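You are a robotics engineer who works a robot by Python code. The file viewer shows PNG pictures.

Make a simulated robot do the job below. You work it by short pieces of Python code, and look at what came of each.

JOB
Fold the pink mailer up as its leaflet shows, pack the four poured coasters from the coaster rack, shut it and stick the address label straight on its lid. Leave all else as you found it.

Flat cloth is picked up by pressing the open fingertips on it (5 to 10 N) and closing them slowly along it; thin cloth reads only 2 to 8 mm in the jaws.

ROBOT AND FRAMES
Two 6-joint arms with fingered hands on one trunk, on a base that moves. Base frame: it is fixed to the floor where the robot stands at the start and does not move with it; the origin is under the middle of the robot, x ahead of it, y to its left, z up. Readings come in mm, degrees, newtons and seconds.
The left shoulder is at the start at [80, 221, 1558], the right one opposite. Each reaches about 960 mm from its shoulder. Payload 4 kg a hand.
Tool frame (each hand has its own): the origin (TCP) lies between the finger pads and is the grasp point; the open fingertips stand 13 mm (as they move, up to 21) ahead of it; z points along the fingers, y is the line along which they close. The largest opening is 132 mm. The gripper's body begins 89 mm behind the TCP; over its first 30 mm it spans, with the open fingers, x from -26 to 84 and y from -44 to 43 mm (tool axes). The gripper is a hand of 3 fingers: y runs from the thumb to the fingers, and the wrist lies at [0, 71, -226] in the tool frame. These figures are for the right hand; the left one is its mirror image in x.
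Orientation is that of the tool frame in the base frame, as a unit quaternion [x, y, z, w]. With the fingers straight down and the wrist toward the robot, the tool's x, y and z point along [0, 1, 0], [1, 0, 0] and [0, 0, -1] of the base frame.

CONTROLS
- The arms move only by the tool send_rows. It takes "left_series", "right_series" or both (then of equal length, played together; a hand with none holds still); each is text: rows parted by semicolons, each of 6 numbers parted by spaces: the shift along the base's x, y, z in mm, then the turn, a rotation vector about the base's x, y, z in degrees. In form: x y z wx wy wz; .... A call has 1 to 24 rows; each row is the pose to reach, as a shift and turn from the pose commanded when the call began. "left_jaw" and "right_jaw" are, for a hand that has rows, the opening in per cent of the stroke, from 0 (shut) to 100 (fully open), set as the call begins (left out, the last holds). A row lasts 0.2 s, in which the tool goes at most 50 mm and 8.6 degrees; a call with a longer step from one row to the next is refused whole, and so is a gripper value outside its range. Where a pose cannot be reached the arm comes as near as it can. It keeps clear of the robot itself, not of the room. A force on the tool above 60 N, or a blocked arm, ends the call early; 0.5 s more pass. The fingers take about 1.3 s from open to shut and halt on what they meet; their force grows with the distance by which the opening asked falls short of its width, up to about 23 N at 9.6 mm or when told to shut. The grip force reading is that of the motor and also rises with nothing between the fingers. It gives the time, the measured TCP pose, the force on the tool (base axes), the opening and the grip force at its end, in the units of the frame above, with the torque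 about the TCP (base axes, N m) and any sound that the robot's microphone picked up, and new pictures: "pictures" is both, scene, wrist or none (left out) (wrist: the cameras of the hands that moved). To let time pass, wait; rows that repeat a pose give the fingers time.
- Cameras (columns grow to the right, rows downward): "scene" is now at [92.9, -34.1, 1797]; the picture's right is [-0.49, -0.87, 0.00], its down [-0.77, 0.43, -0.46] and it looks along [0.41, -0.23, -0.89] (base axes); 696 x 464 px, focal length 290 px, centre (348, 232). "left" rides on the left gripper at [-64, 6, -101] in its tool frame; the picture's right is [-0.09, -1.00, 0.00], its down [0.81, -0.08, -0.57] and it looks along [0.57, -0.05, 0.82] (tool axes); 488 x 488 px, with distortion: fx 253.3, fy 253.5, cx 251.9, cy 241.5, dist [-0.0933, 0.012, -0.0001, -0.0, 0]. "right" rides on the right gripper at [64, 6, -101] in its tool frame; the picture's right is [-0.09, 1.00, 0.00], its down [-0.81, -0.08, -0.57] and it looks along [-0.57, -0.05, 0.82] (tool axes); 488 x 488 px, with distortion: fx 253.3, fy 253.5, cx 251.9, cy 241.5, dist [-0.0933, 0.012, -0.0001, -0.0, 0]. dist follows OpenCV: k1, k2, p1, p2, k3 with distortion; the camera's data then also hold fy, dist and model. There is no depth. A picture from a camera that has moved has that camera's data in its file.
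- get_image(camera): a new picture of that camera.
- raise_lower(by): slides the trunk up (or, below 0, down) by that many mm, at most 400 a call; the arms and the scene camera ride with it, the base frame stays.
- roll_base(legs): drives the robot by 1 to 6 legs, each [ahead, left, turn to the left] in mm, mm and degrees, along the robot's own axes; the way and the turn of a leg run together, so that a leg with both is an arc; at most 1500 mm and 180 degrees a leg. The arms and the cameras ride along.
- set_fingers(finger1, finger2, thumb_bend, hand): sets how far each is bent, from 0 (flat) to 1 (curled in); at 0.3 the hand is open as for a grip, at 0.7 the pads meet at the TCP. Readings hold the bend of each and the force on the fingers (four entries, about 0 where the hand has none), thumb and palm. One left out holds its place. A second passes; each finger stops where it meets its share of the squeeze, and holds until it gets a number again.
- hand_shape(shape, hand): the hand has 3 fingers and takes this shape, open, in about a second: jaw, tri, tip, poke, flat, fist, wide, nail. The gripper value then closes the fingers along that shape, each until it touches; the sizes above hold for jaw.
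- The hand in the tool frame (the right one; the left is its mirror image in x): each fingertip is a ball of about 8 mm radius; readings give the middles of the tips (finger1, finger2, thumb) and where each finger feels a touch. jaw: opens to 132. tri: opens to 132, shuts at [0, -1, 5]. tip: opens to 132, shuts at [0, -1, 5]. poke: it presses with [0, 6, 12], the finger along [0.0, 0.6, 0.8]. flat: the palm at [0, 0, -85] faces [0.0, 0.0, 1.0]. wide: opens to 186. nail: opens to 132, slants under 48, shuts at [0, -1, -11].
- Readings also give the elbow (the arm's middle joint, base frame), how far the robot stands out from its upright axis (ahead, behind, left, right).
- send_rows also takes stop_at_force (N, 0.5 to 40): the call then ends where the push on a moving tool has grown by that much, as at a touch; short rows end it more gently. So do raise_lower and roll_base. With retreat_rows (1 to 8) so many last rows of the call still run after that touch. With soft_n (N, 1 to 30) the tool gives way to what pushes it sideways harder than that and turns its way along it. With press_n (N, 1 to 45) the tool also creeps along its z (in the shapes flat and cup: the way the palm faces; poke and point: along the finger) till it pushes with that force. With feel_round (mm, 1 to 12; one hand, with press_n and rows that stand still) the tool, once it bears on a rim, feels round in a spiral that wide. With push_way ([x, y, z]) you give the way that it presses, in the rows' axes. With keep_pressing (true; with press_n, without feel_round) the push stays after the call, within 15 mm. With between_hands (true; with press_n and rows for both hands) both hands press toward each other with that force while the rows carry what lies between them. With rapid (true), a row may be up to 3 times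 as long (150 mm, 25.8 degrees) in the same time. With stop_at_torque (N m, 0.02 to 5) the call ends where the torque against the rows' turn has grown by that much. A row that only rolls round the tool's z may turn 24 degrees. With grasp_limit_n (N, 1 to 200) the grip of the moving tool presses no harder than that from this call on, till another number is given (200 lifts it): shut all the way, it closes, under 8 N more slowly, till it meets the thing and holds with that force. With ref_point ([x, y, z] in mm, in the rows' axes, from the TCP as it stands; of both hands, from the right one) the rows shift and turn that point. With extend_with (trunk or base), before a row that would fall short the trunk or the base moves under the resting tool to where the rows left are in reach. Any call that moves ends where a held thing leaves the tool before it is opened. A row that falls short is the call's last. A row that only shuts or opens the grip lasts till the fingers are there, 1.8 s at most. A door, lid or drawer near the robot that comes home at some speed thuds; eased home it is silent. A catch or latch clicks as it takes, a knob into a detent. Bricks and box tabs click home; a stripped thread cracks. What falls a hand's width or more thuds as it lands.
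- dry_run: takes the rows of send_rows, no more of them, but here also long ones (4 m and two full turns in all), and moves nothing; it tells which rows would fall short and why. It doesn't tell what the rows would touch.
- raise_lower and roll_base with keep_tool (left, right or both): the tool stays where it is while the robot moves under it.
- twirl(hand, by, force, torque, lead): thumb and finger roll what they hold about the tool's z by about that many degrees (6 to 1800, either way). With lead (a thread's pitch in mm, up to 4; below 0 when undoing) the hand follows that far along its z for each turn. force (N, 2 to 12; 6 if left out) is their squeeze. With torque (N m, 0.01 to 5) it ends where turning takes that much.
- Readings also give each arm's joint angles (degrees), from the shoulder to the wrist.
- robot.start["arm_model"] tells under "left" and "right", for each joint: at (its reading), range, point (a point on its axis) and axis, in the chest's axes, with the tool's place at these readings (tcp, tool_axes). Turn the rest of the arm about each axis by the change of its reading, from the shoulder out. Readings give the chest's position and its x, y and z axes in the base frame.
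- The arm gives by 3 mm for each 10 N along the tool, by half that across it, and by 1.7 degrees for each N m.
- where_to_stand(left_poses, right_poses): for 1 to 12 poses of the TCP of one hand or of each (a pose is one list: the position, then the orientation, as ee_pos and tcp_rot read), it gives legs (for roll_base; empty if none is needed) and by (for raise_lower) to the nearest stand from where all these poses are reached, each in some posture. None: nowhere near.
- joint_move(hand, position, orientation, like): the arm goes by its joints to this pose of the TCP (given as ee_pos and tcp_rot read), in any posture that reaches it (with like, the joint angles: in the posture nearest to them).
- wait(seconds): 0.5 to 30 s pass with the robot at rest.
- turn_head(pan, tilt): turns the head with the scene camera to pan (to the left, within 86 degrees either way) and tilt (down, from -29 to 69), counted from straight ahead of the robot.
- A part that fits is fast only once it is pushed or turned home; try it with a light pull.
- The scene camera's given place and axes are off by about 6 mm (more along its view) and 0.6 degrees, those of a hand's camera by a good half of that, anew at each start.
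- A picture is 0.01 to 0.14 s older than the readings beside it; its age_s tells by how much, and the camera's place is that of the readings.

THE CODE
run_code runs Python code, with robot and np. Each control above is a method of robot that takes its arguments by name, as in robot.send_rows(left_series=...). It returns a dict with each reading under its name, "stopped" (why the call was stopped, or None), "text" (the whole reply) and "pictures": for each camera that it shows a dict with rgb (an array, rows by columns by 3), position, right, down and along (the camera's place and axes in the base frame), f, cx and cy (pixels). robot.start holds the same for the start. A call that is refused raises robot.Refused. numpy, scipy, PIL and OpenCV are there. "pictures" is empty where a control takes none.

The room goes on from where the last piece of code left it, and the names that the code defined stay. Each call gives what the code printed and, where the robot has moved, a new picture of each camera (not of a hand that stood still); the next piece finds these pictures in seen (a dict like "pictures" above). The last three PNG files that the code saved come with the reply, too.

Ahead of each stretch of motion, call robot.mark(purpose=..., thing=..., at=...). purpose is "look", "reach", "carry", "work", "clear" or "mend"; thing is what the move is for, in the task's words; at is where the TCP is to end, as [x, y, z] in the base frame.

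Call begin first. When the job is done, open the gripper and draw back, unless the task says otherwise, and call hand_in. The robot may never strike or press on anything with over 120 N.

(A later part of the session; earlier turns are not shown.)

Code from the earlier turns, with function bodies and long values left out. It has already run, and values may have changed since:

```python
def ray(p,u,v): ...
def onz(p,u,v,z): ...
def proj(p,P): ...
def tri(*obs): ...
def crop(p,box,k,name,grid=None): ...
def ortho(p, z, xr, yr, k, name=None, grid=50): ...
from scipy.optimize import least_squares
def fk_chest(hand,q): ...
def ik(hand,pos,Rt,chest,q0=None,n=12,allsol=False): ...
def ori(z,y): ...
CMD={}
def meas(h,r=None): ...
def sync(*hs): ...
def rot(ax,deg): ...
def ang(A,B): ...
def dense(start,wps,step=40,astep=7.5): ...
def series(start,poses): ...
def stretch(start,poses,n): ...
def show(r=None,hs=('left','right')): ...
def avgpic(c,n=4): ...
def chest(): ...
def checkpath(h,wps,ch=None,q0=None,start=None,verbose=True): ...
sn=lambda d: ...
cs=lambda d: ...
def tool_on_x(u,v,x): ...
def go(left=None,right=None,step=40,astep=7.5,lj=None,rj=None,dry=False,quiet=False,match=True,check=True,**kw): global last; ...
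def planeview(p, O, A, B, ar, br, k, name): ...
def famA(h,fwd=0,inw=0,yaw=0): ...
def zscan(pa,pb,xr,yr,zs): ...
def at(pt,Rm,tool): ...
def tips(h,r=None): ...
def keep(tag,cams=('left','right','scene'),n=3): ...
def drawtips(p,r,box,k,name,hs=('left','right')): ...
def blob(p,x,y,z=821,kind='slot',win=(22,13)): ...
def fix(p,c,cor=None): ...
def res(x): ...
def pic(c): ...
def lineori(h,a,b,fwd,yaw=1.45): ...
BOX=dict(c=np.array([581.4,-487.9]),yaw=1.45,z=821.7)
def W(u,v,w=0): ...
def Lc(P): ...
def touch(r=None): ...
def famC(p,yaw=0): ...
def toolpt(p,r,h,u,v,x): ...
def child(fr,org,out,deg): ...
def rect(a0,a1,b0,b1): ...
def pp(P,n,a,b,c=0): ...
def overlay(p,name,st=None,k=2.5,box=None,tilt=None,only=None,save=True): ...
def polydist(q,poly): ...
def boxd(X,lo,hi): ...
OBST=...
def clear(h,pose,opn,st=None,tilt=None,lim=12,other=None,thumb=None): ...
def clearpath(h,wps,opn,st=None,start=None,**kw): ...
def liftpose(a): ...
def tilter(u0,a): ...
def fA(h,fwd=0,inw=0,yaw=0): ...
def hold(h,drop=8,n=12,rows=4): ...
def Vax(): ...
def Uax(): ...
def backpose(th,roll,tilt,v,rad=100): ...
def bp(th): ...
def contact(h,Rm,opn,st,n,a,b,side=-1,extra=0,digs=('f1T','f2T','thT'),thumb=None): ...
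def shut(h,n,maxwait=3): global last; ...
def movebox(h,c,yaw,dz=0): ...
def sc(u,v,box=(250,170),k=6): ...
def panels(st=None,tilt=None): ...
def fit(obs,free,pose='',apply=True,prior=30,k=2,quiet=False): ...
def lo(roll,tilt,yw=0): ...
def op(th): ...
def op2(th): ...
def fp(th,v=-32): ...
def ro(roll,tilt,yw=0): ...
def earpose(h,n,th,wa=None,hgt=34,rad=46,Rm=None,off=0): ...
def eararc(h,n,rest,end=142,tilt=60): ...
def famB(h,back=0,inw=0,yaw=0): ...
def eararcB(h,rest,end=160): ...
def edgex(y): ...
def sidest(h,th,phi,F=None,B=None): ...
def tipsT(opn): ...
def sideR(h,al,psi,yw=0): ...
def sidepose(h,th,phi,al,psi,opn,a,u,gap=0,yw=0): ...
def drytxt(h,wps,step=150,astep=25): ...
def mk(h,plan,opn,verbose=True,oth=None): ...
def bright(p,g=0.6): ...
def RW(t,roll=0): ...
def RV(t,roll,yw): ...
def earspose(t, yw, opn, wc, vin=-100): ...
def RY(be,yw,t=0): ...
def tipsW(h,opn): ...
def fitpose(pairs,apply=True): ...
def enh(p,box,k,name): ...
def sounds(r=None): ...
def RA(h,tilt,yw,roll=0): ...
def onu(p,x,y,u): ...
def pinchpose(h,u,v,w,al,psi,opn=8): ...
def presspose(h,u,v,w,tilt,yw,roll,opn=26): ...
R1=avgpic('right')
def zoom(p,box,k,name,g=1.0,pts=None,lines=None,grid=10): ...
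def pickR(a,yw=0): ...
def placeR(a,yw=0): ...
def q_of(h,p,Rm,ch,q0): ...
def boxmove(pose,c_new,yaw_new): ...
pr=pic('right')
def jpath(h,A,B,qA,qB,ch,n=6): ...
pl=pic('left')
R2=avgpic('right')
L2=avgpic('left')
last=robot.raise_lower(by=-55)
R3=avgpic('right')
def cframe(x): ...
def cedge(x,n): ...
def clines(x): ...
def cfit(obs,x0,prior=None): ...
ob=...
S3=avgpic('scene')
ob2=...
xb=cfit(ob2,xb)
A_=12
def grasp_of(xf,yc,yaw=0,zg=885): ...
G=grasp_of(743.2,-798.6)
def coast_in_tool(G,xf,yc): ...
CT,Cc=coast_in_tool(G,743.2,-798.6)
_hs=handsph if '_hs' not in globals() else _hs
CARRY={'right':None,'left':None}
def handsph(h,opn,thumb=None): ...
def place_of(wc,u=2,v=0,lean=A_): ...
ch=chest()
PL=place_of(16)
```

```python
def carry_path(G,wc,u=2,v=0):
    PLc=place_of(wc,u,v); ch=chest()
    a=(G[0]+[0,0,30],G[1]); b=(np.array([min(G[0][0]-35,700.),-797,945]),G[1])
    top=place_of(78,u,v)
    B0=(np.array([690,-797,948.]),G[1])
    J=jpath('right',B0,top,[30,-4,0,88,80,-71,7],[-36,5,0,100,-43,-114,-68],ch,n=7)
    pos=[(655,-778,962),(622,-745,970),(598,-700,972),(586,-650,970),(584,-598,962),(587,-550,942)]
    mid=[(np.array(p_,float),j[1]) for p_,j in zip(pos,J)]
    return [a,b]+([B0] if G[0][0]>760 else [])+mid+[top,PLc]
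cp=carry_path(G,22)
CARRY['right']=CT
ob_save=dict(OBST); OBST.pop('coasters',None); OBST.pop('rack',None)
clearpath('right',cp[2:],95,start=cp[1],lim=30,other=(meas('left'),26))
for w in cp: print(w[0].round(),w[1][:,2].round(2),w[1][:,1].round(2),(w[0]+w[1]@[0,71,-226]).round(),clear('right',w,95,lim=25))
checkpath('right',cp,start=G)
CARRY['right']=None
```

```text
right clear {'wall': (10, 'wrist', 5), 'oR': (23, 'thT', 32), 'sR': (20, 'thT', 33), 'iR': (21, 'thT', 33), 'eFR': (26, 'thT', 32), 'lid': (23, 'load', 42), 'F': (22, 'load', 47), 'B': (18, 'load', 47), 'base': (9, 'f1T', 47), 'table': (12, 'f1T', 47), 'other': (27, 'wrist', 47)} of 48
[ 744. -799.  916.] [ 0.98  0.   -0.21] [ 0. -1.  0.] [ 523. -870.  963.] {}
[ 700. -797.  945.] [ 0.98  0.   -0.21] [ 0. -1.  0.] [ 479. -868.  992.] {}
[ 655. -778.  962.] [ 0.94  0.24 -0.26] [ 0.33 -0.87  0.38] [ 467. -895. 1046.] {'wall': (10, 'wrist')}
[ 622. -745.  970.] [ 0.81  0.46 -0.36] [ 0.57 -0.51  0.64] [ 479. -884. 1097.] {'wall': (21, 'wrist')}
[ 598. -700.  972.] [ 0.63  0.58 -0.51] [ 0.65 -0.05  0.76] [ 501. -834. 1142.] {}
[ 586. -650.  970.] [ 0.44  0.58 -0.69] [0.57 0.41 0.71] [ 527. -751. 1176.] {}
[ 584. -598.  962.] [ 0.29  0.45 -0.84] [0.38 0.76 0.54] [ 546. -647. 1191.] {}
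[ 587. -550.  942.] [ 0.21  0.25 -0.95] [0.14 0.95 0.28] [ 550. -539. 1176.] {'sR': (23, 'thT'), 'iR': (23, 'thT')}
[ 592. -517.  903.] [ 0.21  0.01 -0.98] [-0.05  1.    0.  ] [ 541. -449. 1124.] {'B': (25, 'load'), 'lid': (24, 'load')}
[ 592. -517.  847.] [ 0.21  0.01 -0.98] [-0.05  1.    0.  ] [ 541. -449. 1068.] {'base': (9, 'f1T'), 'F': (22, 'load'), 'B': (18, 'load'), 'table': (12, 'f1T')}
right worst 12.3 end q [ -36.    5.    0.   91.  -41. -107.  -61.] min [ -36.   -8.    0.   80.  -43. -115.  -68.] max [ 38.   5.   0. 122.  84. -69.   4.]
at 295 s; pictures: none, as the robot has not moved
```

```python
def carry_path(G,wc,u=2,v=0):
    PLc=place_of(wc,u,v); ch=chest()
    a=(G[0]+[0,0,28],G[1],14)
    top=place_of(62,u,v)
    B0=(np.array([690,-795,942.]),G[1])
    J=jpath('right',B0,top,[30,-4,0,88,80,-71,7],[-36,5,0,100,-43,-114,-68],ch,n=7)
    pos=[(645,-752,955),(612,-712,963),(594,-672,965),(586,-628,960),(585,-583,945),(588,-542,918)]
    mid=[(np.array(p_,float),j[1]) for p_,j in zip(pos,J)]
    return [a,B0]+mid+[top,PLc]
cp=carry_path(G,22)
CARRY['right']=CT
clearpath('right',cp[2:],95,start=cp[1],lim=30,other=(meas('left'),26))
q=[30,-4,0,88,80,-71,7]
for w in cp:
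    e,q=q_of('right',w[0],w[1],ch,q); print(w[0].round(),e,q,(w[0]+w[1]@[0,71,-226]).round(),clear('right',w,95,lim=25))
checkpath('right',cp,start=G,q0=[30,-4,0,88,80,-71,7])
CARRY['right']=None
```

```text
right clear {'oR': (9, 'thT', 31), 'sR': (4, 'thT', 31), 'eFR': (10, 'thT', 32), 'iR': (4, 'thT', 32), 'wR': (28, 'load', 26), 'F': (18, 'load', 34), 'lid': (22, 'load', 39), 'eBR': (17, 'load', 32), 'B': (18, 'load', 44), 'base': (9, 'f1T', 44), 'table': (12, 'f1T', 44), 'other': (27, 'wrist', 44)} of 45
[ 744. -799.  914.] 0.0 [29, -1, 0, 79, 85, -69, -1] [ 523. -870.  961.] {}
[ 690. -795.  942.] 0.0 [34, -9, 0, 93, 82, -73, 4] [ 469. -866.  989.] {}
[ 645. -752.  955.] 0.0 [35, -12, 0, 103, 64, -92, -6] [ 457. -869. 1039.] {}
[ 612. -712.  963.] 0.0 [31, -12, 0, 112, 48, -105, -20] [ 469. -852. 1090.] {}
[ 594. -672.  965.] 0.0 [21, -10, 0, 117, 30, -113, -33] [ 498. -807. 1135.] {}
[ 586. -628.  960.] 4.0 [7, -8, 0, 120, 12, -115, -45] [ 529. -730. 1166.] {'oR': (22, 'thT'), 'sR': (22, 'thT')}
[ 585. -583.  945.] 7.2 [-10, -4, 0, 118, -7, -115, -55] [ 549. -633. 1174.] {'eFR': (13, 'thT'), 'oR': (10, 'thT'), 'sR': (7, 'thT'), 'iR': (8, 'thT')}
[ 588. -542.  918.] 2.1 [-25, 1, 0, 109, -26, -115, -62] [ 553. -531. 1152.] {'F': (18, 'load'), 'eFR': (22, 'th2'), 'lid': (24, 'load'), 'oR': (22, 'th2'), 'sR': (15, 'th2'), 'iR': (14, 'th2')}
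[ 592. -517.  887.] 0.0 [-36, 5, 0, 97, -42, -112, -66] [ 541. -449. 1108.] {'B': (22, 'load'), 'lid': (23, 'load')}
[ 592. -517.  847.] 0.0 [-36, 5, 0, 91, -41, -107, -61] [ 541. -449. 1068.] {'base': (9, 'f1T'), 'F': (22, 'load'), 'B': (18, 'load'), 'table': (12, 'f1T')}
right worst 7.2 end q [ -36.    5.    0.   91.  -41. -107.  -61.] min [ -36.  -12.    0.   76.  -42. -115.  -66.] max [ 35.   5.   0. 120.  86. -68.   4.]
at 295 s; pictures: none, as the robot has not moved
```

```python
def wristpose(h,pos,q567,ch,q0=(10,-5,100)):
    def f(x):
        q=np.array([x[0],x[1],0,x[2],*q567]); return fk_chest(h,q)[0]+ch-np.array(pos)
    r=least_squares(f,q0); q=np.array([r.x[0],r.x[1],0,r.x[2],*q567]); return (np.array(pos,float),fk_chest(h,q)[1])
def mid_path():
    ch=chest()
    spec=[((645,-752,955),(64,-88,-6)),((612,-712,965),(47,-99,-20)),((594,-668,972),(29,-106,-33)),((586,-622,974),(10,-109,-45)),((585,-575,962),(-9,-110,-55)),((588,-533,928),(-27,-111,-62))]
    return [wristpose('right',p_,q_,ch) for p_,q_ in spec]
def carry_path(G,wc,u=2,v=0):
    return [(G[0]+[0,0,28],G[1],14),(np.array([690,-795,942.]),G[1])]+mid_path()+[place_of(60,u,v),place_of(wc,u,v)]
cp=carry_path(G,22)
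CARRY['right']=CT
clearpath('right',cp[2:],95,start=cp[1],lim=30,other=(meas('left'),26))
q=[30,-4,0,88,80,-71,7]
for w in cp:
    e,q=q_of('right',w[0],w[1],ch,q); print(w[0].round(),e,q,(w[0]+w[1]@[0,71,-226]).round(),clear('right',w,95,lim=25))
checkpath('right',cp,start=G,q0=[30,-4,0,88,80,-71,7])
CARRY['right']=None
print(len(dense(G,cp,45,8.4)))
```

```text
right clear {'sR': (18, 'thT', 32), 'oR': (24, 'thT', 27), 'iR': (18, 'thT', 32), 'eFR': (25, 'thT', 32), 'F': (22, 'load', 38), 'lid': (23, 'load', 40), 'B': (18, 'load', 45), 'base': (9, 'f1T', 45), 'table': (12, 'f1T', 45), 'other': (27, 'wrist', 45)} of 46
[ 744. -799.  914.] 0.0 [29, -1, 0, 79, 85, -69, -1] [ 523. -870.  961.] {}
[ 690. -795.  942.] 0.0 [34, -9, 0, 93, 82, -73, 4] [ 469. -866.  989.] {}
[ 645. -752.  955.] 0.0 [34, -13, 0, 105, 64, -88, -6] [ 451. -859. 1038.] {}
[ 612. -712.  965.] 0.0 [31, -15, 0, 114, 47, -99, -20] [ 454. -838. 1089.] {}
[ 594. -668.  972.] 0.0 [20, -14, 0, 121, 29, -106, -33] [ 478. -791. 1138.] {}
[ 586. -622.  974.] 0.0 [5, -11, 0, 125, 10, -109, -45] [ 499. -718. 1173.] {}
[ 585. -575.  962.] 0.0 [-12, -7, 0, 123, -9, -110, -55] [ 515. -629. 1182.] {'sR': (22, 'thT'), 'iR': (22, 'thT')}
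[ 588. -533.  928.] 0.0 [-27, -1, 0, 113, -27, -111, -62] [ 530. -530. 1158.] {}
[ 592. -517.  885.] 0.0 [-36, 5, 0, 97, -42, -112, -65] [ 541. -449. 1106.] {'B': (22, 'load'), 'lid': (24, 'load')}
[ 592. -517.  847.] 0.0 [-36, 5, 0, 91, -41, -107, -61] [ 541. -449. 1068.] {'base': (9, 'f1T'), 'F': (22, 'load'), 'B': (18, 'load'), 'table': (12, 'f1T')}
right worst 0.0 end q [ -36.    5.    0.   91.  -41. -107.  -61.] min [ -36.  -15.    0.   76.  -42. -112.  -65.] max [ 35.   5.   0. 125.  86. -68.   4.]
31
at 295 s; pictures: none, as the robot has not moved
```

```python
robot.mark(purpose='reach',thing='blue coaster',at=G[0].tolist())
go(right=[(G[0]+[-18,0,3],G[1],22),(G[0],G[1],10)]); print([t.round(1) for t in tips('right')])
R4=pic('right'); zoom(R4,(60,0,440,400),2,'a.png',0.8,lines=clines(xb),pts=tips('right'),grid=20)
go(right=[(None,None),(None,None)],rj=42,grasp_limit_n=13,check=False); touch(); print([t.round(1) for t in tips('right')],last['right_fingertips'])
```

```text
right pos [ 744.4 -800.2  883.7] z [0.98, -0.0, -0.2] y [-0.0, -1.0, -0.0] F [-0.1, 0.6, -0.1] open 115.7 grip 0.1 ff [0.1, 0.0, 0.0, 0.0, 0.0, 0.1] q [29.0, 1.0, 0.0, 72.0, 87.0, -68.0, -7.0]
t 296.0 stopped None ["right joints allow a turn about the tool's z of: [90.0, -230.0]", 'stops so far: 2, the hardest at 67 N']
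[array([ 751.1, -865.3,  894.5]), array([ 746.4, -865. ,  870.6]), array([ 748.4, -733.5,  882.8])]
right pos [ 744.2 -800.4  884.1] z [0.98, -0.0, -0.2] y [-0.0, -1.0, -0.0] F [-0.4, -0.5, -0.5] open 89.9 grip 13.5 ff [5.4, 7.4, 0.1, 0.0, 13.1, 0.0] q [29.0, 1.0, 0.0, 72.0, 87.0, -68.0, -7.0]
t 297.3 stopped None ["right joints allow a turn about the tool's z of: [90.0, -230.0]", 'stops so far: 2, the hardest at 67 N']
['right_touch: [[10.8, 48.0, -0.3], [-12.6, 48.3, 5.2], [-0.3, -47.0, 2.0]]']
[array([ 752.3, -852.6,  893.8]), array([ 746.6, -854.1,  871.8]), array([ 748.1, -748.4,  883.5])] [[11.2, 52.2, 6.0], [-11.5, 53.7, 4.9], [0.1, -52.0, 3.9]]
at 297 s; pictures: scene, right, a.png
```

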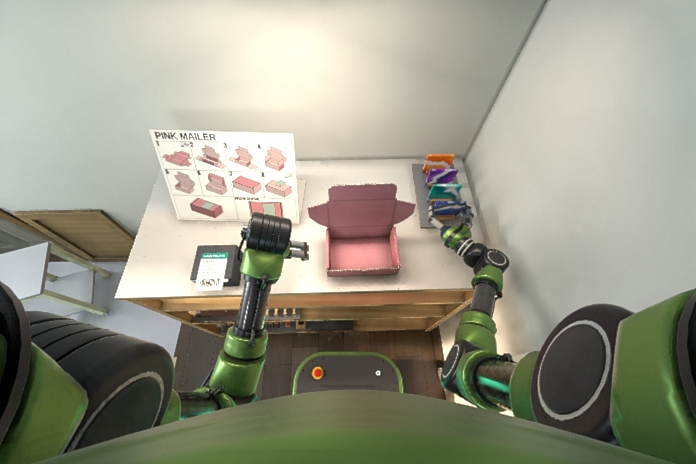

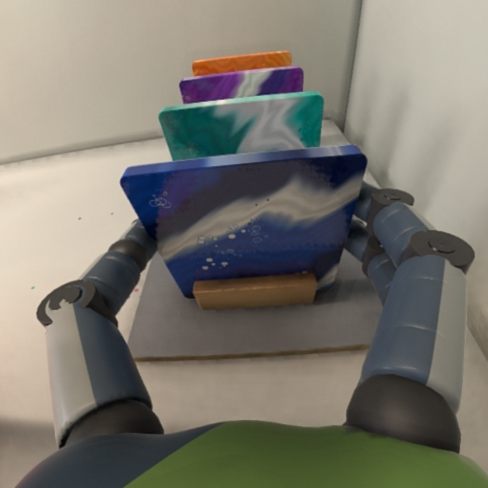

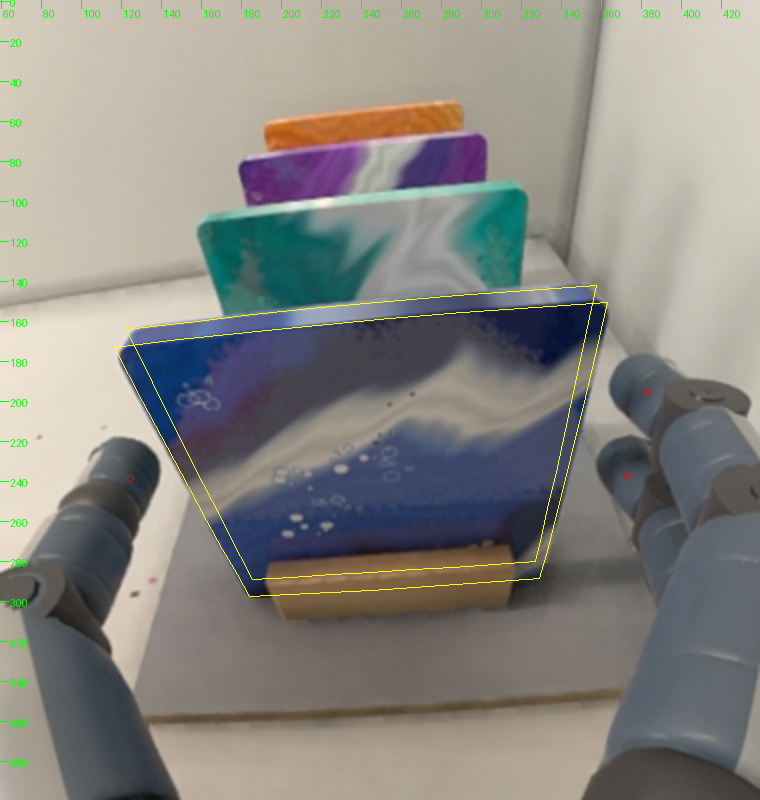

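```python
Cc=np.array([-8.9,0.3,4.2])
cp=carry_path(CMD['right'],22)
robot.mark(purpose='carry',thing='blue coaster',at=cp[-1][0].tolist())
go(right=cp[:-1],step=45,astep=8.4); touch(); print(sounds())
pr=pic('right'); overlay(pr,'c.png',k=2); pl=pic('left'); overlay(pl,'b.png',k=3,box=(0,50,300,350))
```

```text
Traceback (most recent call last):
  File "code182", line 4, in <module>
    go(right=cp[:-1],step=45,astep=8.4); touch(); print(sounds())
    ~~^^^^^^^^^^^^^^^^^^^^^^^^^^^^^^^^^
  File "code8", line 14, in go
    if 'short' in tx: raise RuntimeError('dry run: '+tx)
                      ^^^^^^^^^^^^^^^^^^^^^^^^^^^^^^^^^^
RuntimeError: dry run: right hand would fall short: row 15 (row 15: joint 4 at its end (1 is at the shoulder); short by 16.0 mm and 177.0 degrees; another posture of the arm reaches the last pose; with extend_with the robot looks for a place from which the rows are in reach)
right fingertips at the last pose, as now bent (base frame): [[580.0, -467.0, 876.0], [603.0, -465.0, 882.0], [596.0, -571.0, 880.0]]
at 297 s; pictures: scene
```

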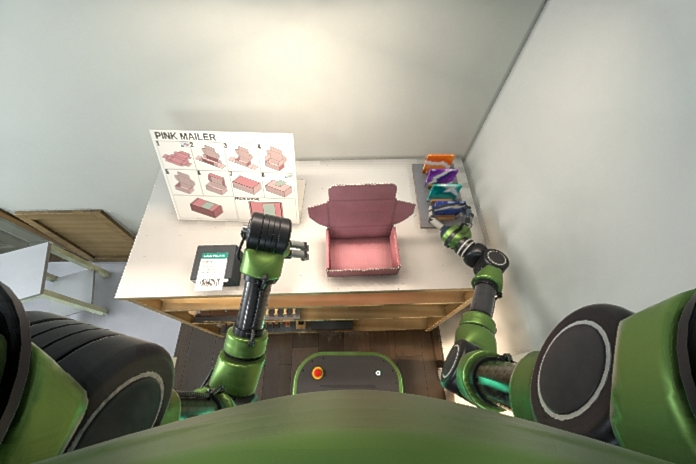

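```python
print(drytxt('right',cp[:-3])); checkpath('right',cp)
go(right=cp[:-1],step=45,astep=8.4,check=False); touch(); print(sounds())
pr=pic('right'); overlay(pr,'c.png',k=2); pl=pic('left'); overlay(pl,'b.png',k=3,box=(0,50,300,350))
```

```text
every row is in reach
right worst 0.0 end q [ -36.    5.    0.   91.  -41. -107.  -61.] min [ -36.  -15.    0.   76.  -42. -112.  -65.] max [ 35.   5.   0. 125.  86. -69.   4.]
right pos [ 592.  -516.   883.5] z [0.2, 0.01, -0.98] y [-0.05, 1.0, 0.0] F [0.0, -0.2, -0.5] open 89.5 grip 13.0 ff [5.2, 7.5, 0.0, 0.1, 12.8, 0.1] q [-36.0, 5.0, 0.0, 97.0, -42.0, -112.0, -65.0]
t 304.5 stopped None ["right joints allow a turn about the tool's z of: [0.0, -100.0]", 'stops so far: 2, the hardest at 67 N']
['right_touch: [[11.5, 48.2, -1.7], [-11.0, 48.1, 4.7], [-0.1, -47.1, 1.6]]']
[]
at 305 s; pictures: scene, right, c.png, b.png
```

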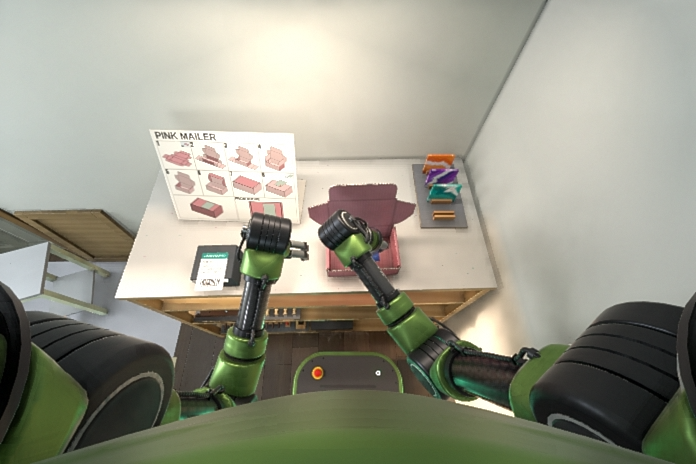

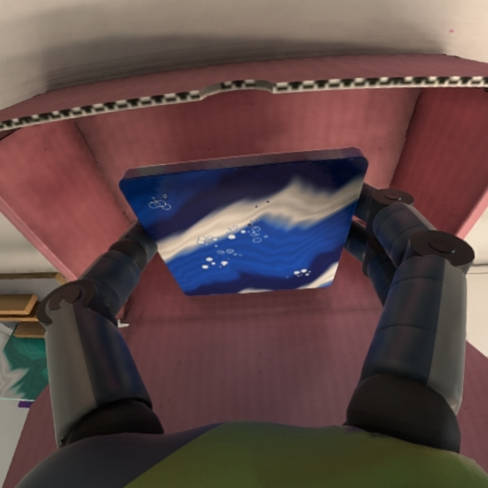

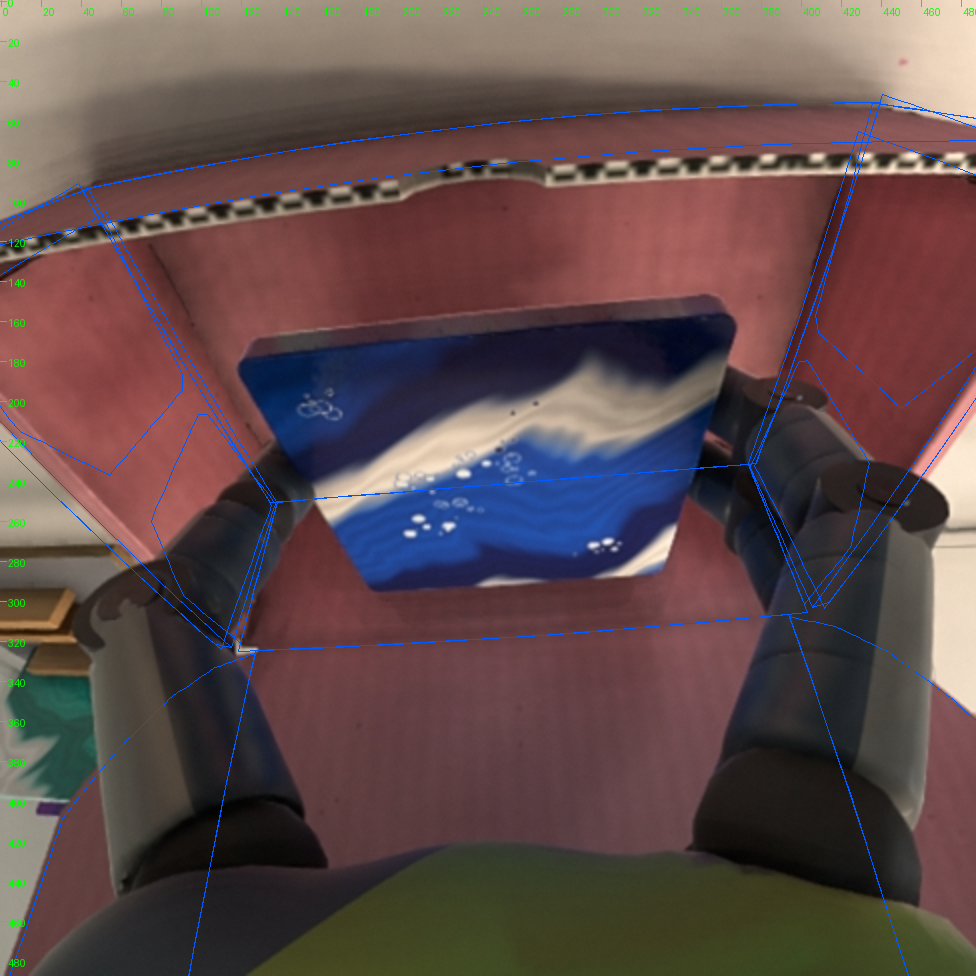

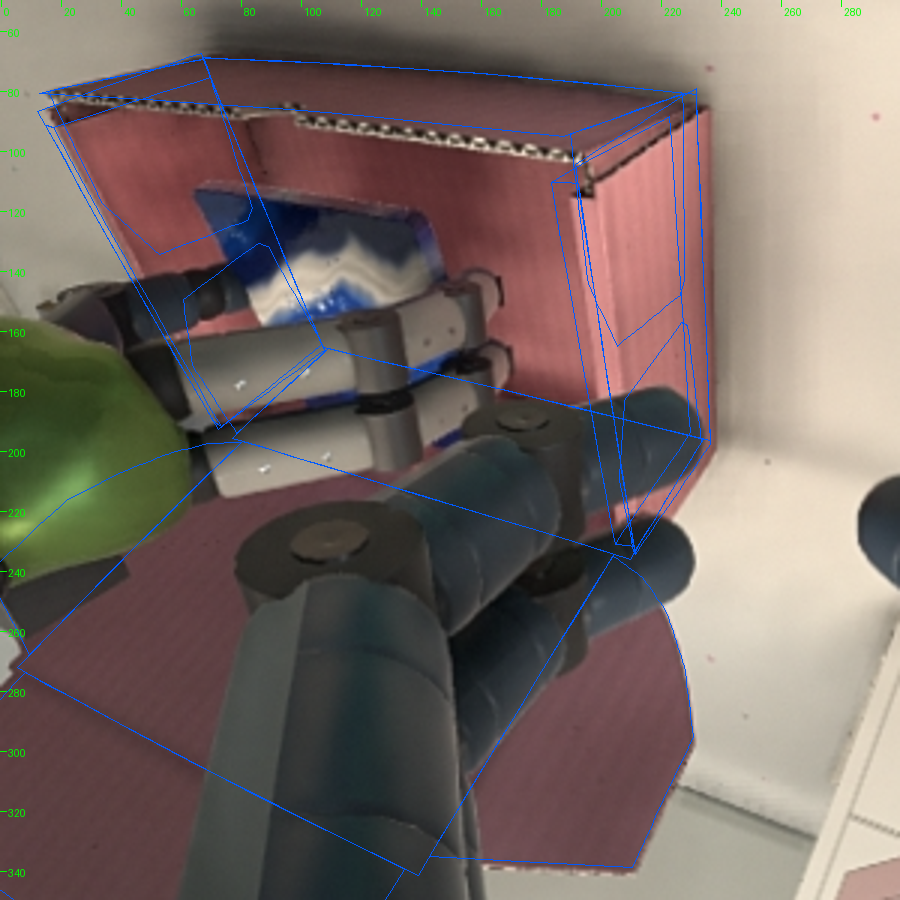

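```python
BOX['c']=np.array([602.,-516.5])
go(right=[place_of(24)],step=20,quiet=True)
go(right=[place_of(9)],step=3,stop_at_force=2.5); touch(); print([Lc(t).round(1) for t in tips('right')], Lc(meas('right')[0]+meas('right')[1]@Cc))
```

```text
right pos [ 594.4 -516.4  840.5] z [0.2, 0.02, -0.98] y [-0.05, 1.0, 0.01] F [0.4, 0.3, -0.2] open 89.1 grip 13.4 ff [5.4, 7.6, 0.0, 0.0, 12.8, 0.0] q [-36.0, 5.0, 0.0, 90.0, -40.0, -106.0, -60.0]
t 306.9 stopped stopped in row 5 (right hand): the force on the tool changed by as much as was asked; the commanded pose now lies on the row's line, as far along as the tool got ["right joints allow a turn about the tool's z of: [20.0, -110.0]", 'stops so far: 2, the hardest at 67 N', "stopped in row 5 (right hand): the force on the tool changed by as much as was asked; the commanded pose now lies on the row's line, as far along as the tool got"]
['right_touch: [[11.1, 48.6, 0.0], [-11.7, 48.5, 5.7], [-0.1, -47.2, 2.1]]']
[array([-18.9,  50.5,  11. ]), array([ 4.5, 54.2, 15.9]), array([ -6.7, -51.5,  13.8])] [ 1.99  0.84 15.72]
at 307 s; pictures: scene, right
```

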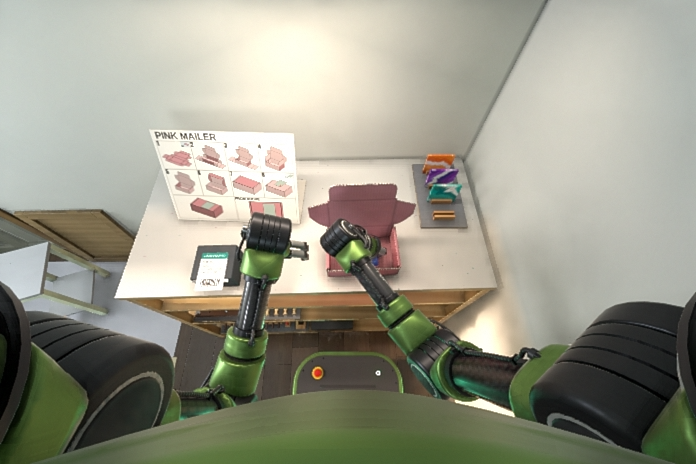

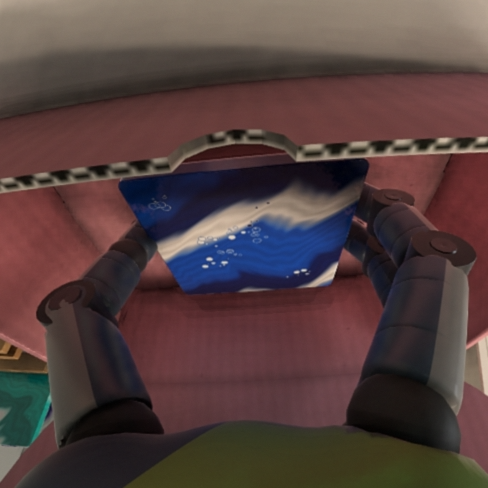

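```python
xs={'teal':[809,-798.6,828,0,0,95.5,7],'purple':[875,-798.6,828,0,0,95.5,7],'orange':[941,-798.6,828,0,0,95.5,7]}
zoom(R4,(145,40,335,165),6,'a.png',0.8,lines=sum([clines(v) for v in xs.values()],[]))
zoom(R3,(175,45,310,140),8,'b.png',0.8,lines=sum([clines(v) for v in xs.values()],[]))
zoom(R1,(150,310,220,400),10,'c.png',0.8,lines=sum([clines(v) for v in xs.values()],[]))
```

```text
at 307 s; pictures: a.png, b.png, c.png
```

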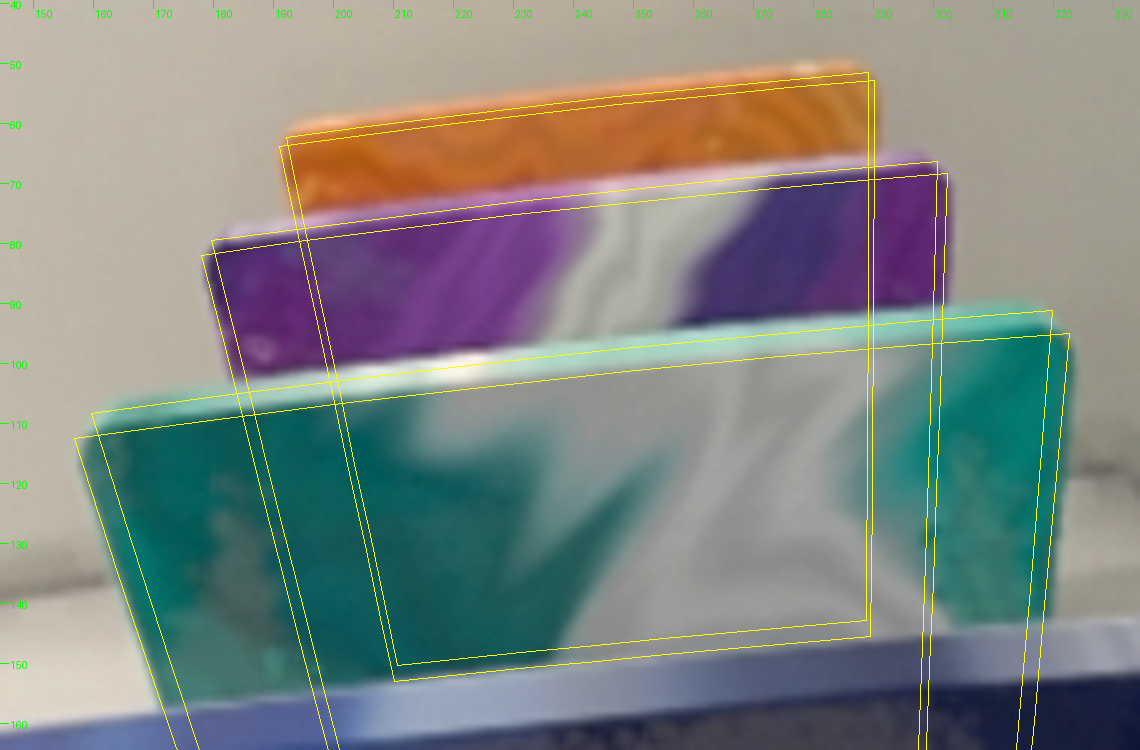

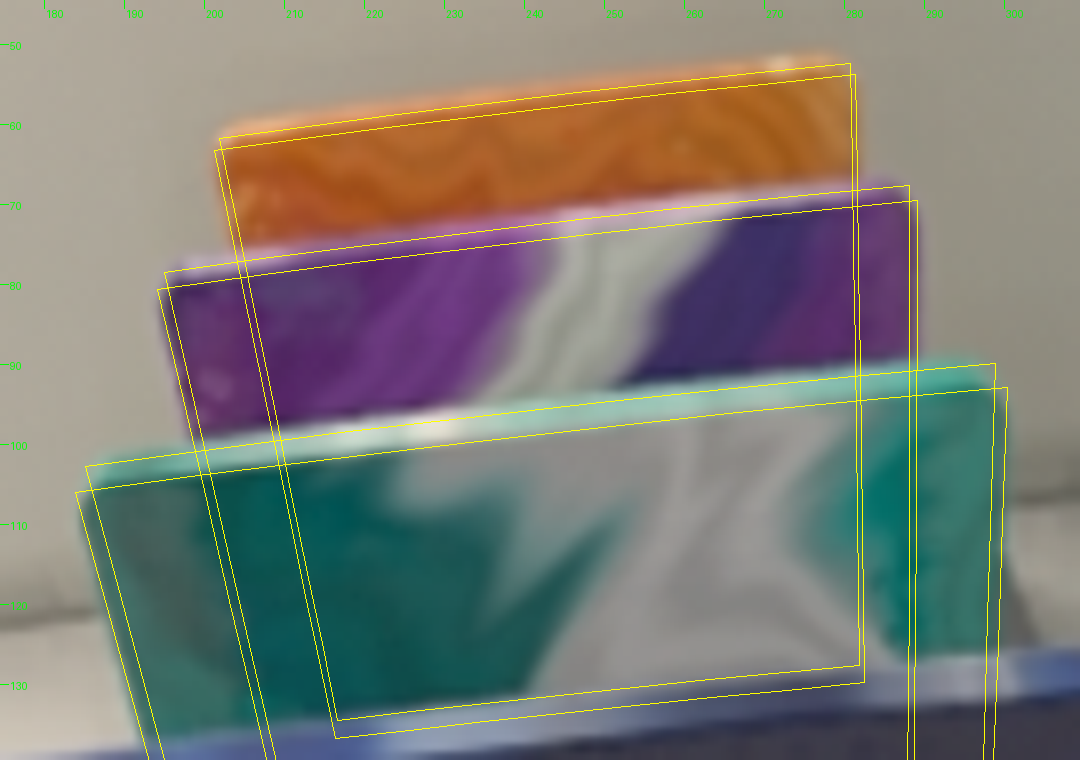

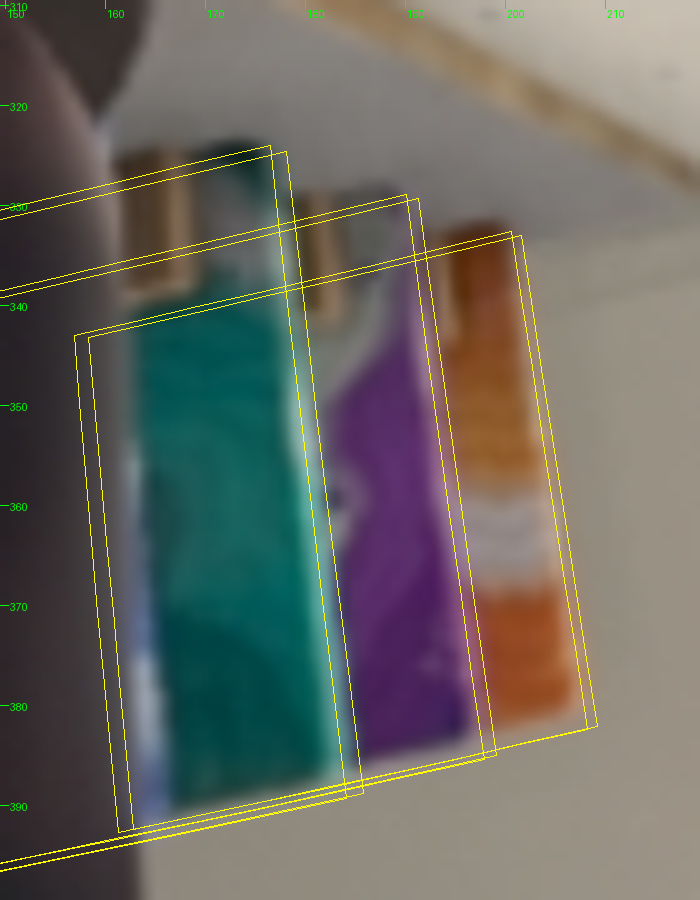

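```python
def back_path(pre):
    return [place_of(60)]+mid_path()[::-1]+[(np.array([700,-796,935.]),pickR(A_)),pre]
def release_and_back(pre,name,nxt):
    p,Rm=CMD['right']
    robot.mark(purpose='clear',thing=name,at=place_of(60)[0].tolist())
    go(right=[(p+[0,0,1],Rm),(None,None)],rj=57,check=False,quiet=True); print(sounds(),last['right_opening'])
    bp=back_path(pre)
    go(right=bp[:1],step=22,check=False,quiet=True); print(sounds())
    P=pic('right')
    robot.mark(purpose='reach',thing=nxt,at=pre[0].tolist())
    go(right=bp[1:5],step=45,astep=8.4,check=False,quiet=True)
    go(right=bp[5:],step=45,astep=8.4,check=False,rj=62)
    return P
G=grasp_of(809,-798.8); pre=(G[0]+[-45,0,12],G[1])
clearpath('right',back_path(pre),106,lim=15); checkpath('right',back_path(pre))
P1=release_and_back(pre,'blue coaster','teal coaster')
overlay(P1,'c.png',k=2)
R5=avgpic('right'); zoom(R5,(120,30,370,290),4,'a.png',0.8,lines=clines(xs['teal']))
S=avgpic('scene'); overlay(S,'b.png',k=7,box=(290,170,440,290))
```

```text
right clear {'base': (11, 'f1T', 0), 'table': (14, 'f1T', 0), 'sR': (13, 'thT', 12), 'iR': (13, 'thT', 12)} of 56
right worst 0.0 end q [ 28.   3.   0.  72.  86. -67.  -5.] min [ -36.  -15.    0.   72.  -42. -112.  -65.] max [ 35.   5.   0. 125.  86. -67.   3.]
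[] 104.2
[]
right pos [ 766.1 -800.1  897.2] z [0.98, 0.0, -0.21] y [0.0, -1.0, -0.01] F [-0.6, -0.3, -0.1] open 115.7 grip 0.0 ff [0.0, 0.0, 0.0, 0.0, 0.0, 0.0] q [28.0, 3.0, 0.0, 72.0, 86.0, -67.0, -4.0]
t 315.5 stopped None ["right joints allow a turn about the tool's z of: [90.0, -230.0]", 'stops so far: 2, the hardest at 67 N']
at 316 s; pictures: scene, right, c.png, a.png, b.png
```

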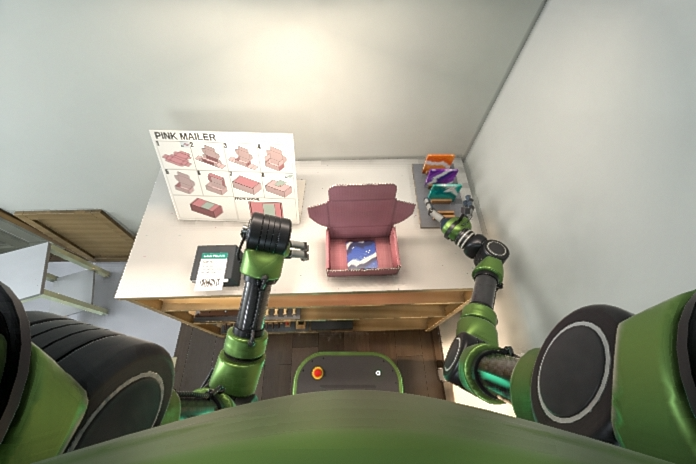

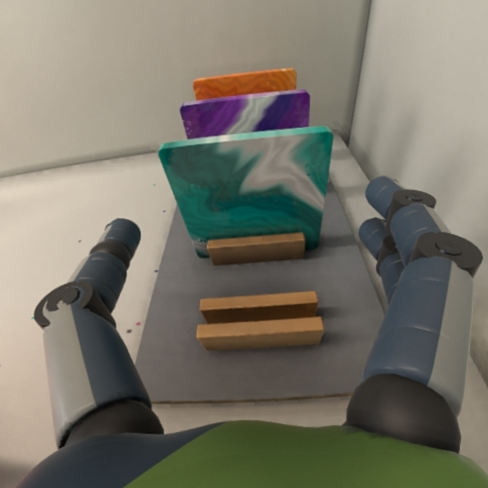

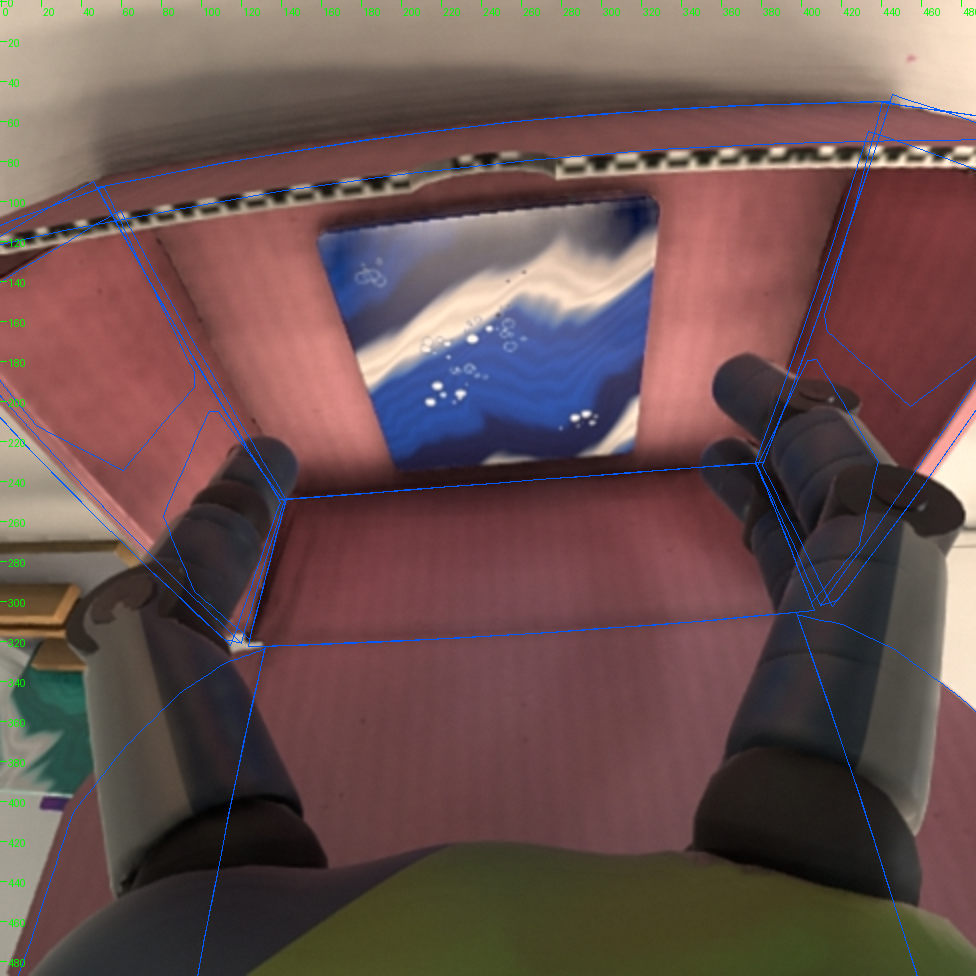

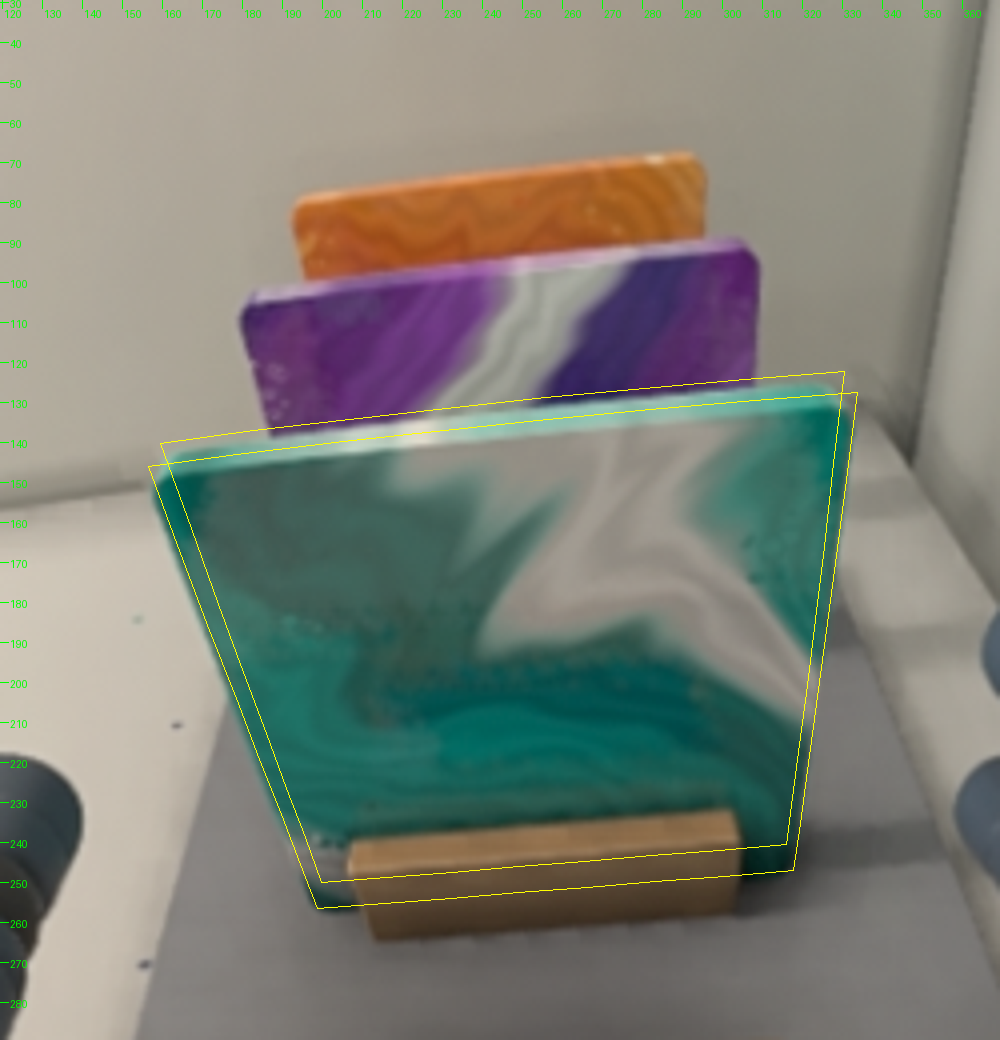

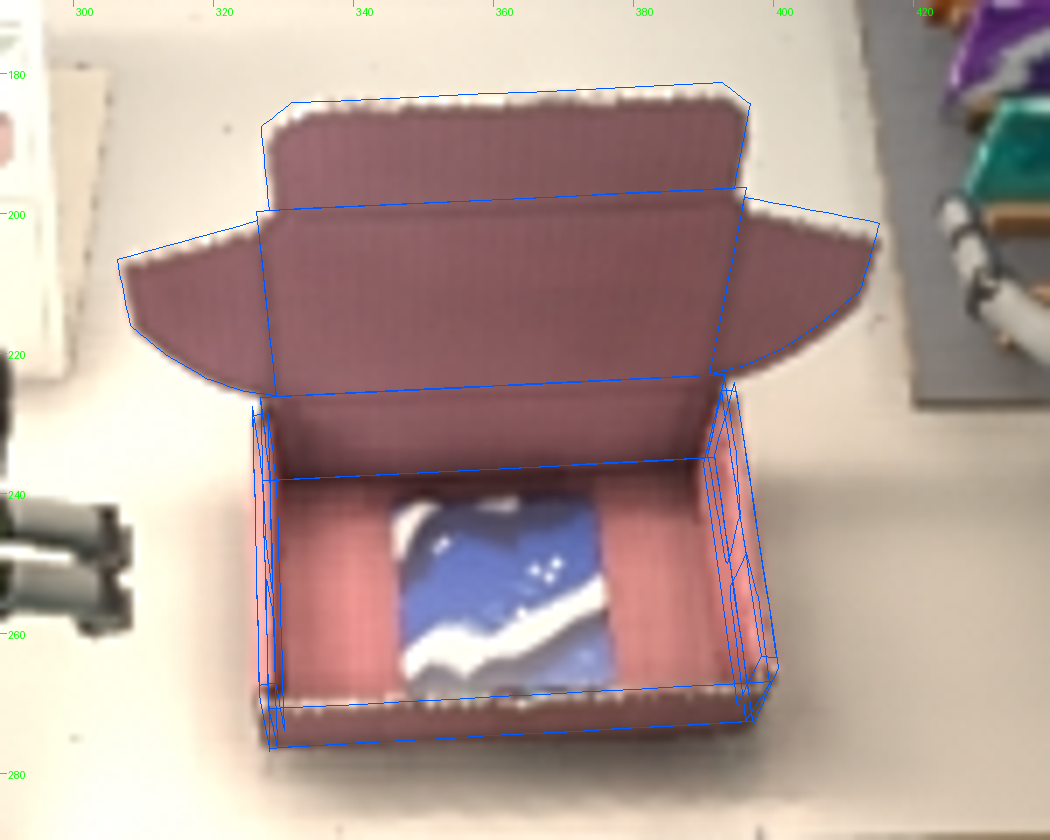

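```python
obT=[(R5,'L',[(158.3,152),(177,204.5),(195.8,252)]),(R5,'R',[(332.5,137),(325,194.5),(318.3,244.5)]),(R5,'Tb',[(165.8,142.5),(244.5,132.5),(323.3,125)]),(R5,'B',[(203.3,257.3),(312,248.8)])]
xt=cfit(obT,xs['teal'],prior={5:(95.5,.1),6:(7,.1),3:(0,1),2:(828,2)})
xf=xt[0]+57*np.tan(np.radians(xt[3])); print(xf)
def grab(xf,yc,name,zg=886):
    global G,Cc
    G=grasp_of(xf,yc+1.0,zg=zg)
    robot.mark(purpose='reach',thing=name,at=G[0].tolist())
    go(right=[(G[0]+[-14,0,2],G[1],20),(G[0],G[1],10)],quiet=True)
    go(right=[(None,None),(None,None)],rj=42,grasp_limit_n=13,check=False); touch()
    p,Rm=meas('right'); T=np.array(last['right_touch'],float) if all(np.ndim(t)==1 for t in last['right_touch']) else None
    print('tips',[t.round(1) for t in tips('right')])
grab(xf-0.7,xt[1],'teal coaster')
```

```text
[ 808.4 -798.3  827.    -0.2    0.2   95.5    7. ] rms px 0.35
808.2258462557069
right pos [ 808.8 -799.   886.9] z [0.98, 0.0, -0.21] y [0.0, -1.0, -0.0] F [-0.7, 1.0, -0.1] open 90.4 grip 13.0 ff [5.3, 7.1, 0.0, 0.1, 12.8, 0.1] q [25.0, 10.0, 0.0, 62.0, 88.0, -64.0, -8.0]
t 318.1 stopped None ["right joints allow a turn about the tool's z of: [90.0, -230.0]", 'stops so far: 2, the hardest at 67 N']
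['right_touch: [[10.8, 48.4, 0.4], [-12.0, 47.7, 4.2], [0.0, -46.3, 3.4]]']
tips [array([ 817.1, -850.7,  896.9]), array([ 811.5, -853.2,  874.1]), array([ 813.8, -745.6,  886.1])]
at 318 s; pictures: scene, right
```

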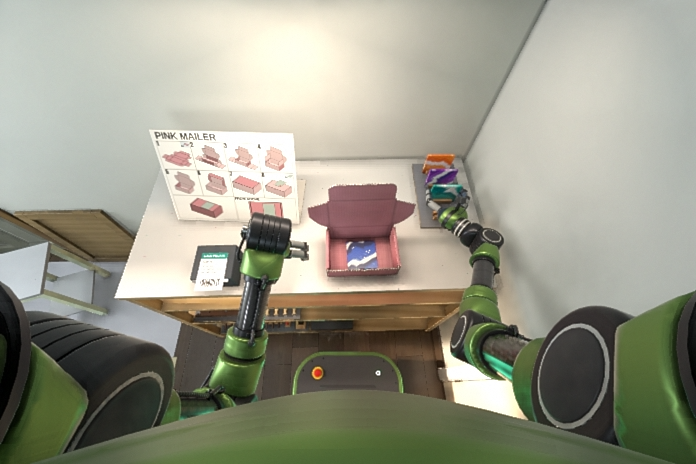

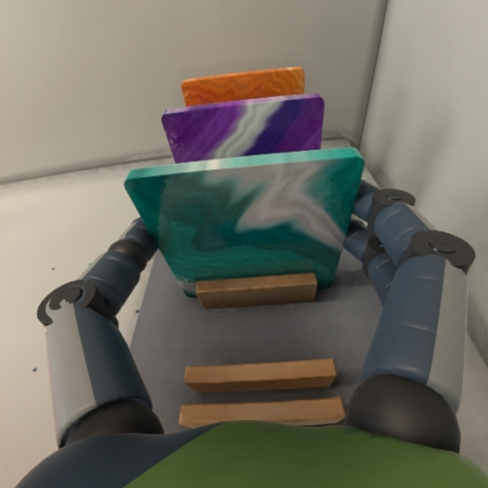

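```python
cs_=[Lc(onz(P1,x/2-.5,y/2-.5,829.5)) for x,y in ((316,237),(660,201),(633,453),(397,471))]; print(np.round(cs_,1),np.mean(cs_,0))
Cc=np.array([-10.3,0.6,5.0])
def carry_place(name,wc_end,u=2,v=1):
    cp=carry_path(CMD['right'],wc_end+11,u,v)
    robot.mark(purpose='carry',thing=name,at=place_of(wc_end,u,v)[0].tolist())
    checkpath('right',cp)
    cp[-1]=(cp[-1][0],cp[-1][1],18)
    go(right=cp,step=45,astep=8.4,check=False,quiet=True); touch(); print(sounds(),last['right_force'])
    go(right=[place_of(wc_end-5,u,v)],step=3,stop_at_force=2.5); touch(); print([Lc(t).round(1) for t in tips('right')], Lc(meas('right')[0]+meas('right')[1]@Cc))
carry_place('teal coaster',15)
```

```text
[[-45.8 -47.6   7. ]
 [-46.   46.6   7. ]
 [ 47.7  47.3   7. ]
 [ 47.3 -47.1   7. ]] [ 0.79 -0.21  7.  ]
right worst 0.0 end q [ -36.    5.    0.   92.  -41. -108.  -61.] min [ -36.  -15.    0.   65.  -42. -112.  -65.] max [ 35.   9.   0. 126.  87. -64.   4.]
['right_touch: [[10.7, 48.5, 0.3], [-12.1, 47.8, 5.2], [-0.3, -47.1, 4.2]]']
[] [0.1, 0.2, -0.9]
right pos [ 593.2 -516.7  840.4] z [0.21, 0.01, -0.98] y [-0.05, 1.0, -0.0] F [-1.1, 0.1, -0.2] open 89.2 grip 13.2 ff [5.4, 7.4, 0.0, 0.1, 12.6, 0.0] q [-37.0, 4.0, 0.0, 90.0, -41.0, -106.0, -60.0]
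t 327.5 stopped stopped in row 6 (right hand): the force on the tool changed by as much as was asked; the commanded pose now lies on the row's line, as far along as the tool got ["right joints allow a turn about the tool's z of: [20.0, -110.0]", 'stops so far: 2, the hardest at 67 N', "stopped in row 6 (right hand): the force on the tool changed by as much as was asked; the commanded pose now lies on the row's line, as far along as the tool got"]
['right_touch: [[10.5, 47.8, 0.0], [-12.2, 47.8, 4.7], [0.3, -46.7, 5.2]]']
[array([-18.9,  52. ,  10.7]), array([ 3.8, 53.8, 15.3]), array([ -8.3, -52.4,  14.1])] [ 2.32  0.83 15.16]
at 327 s; pictures: scene, right
```

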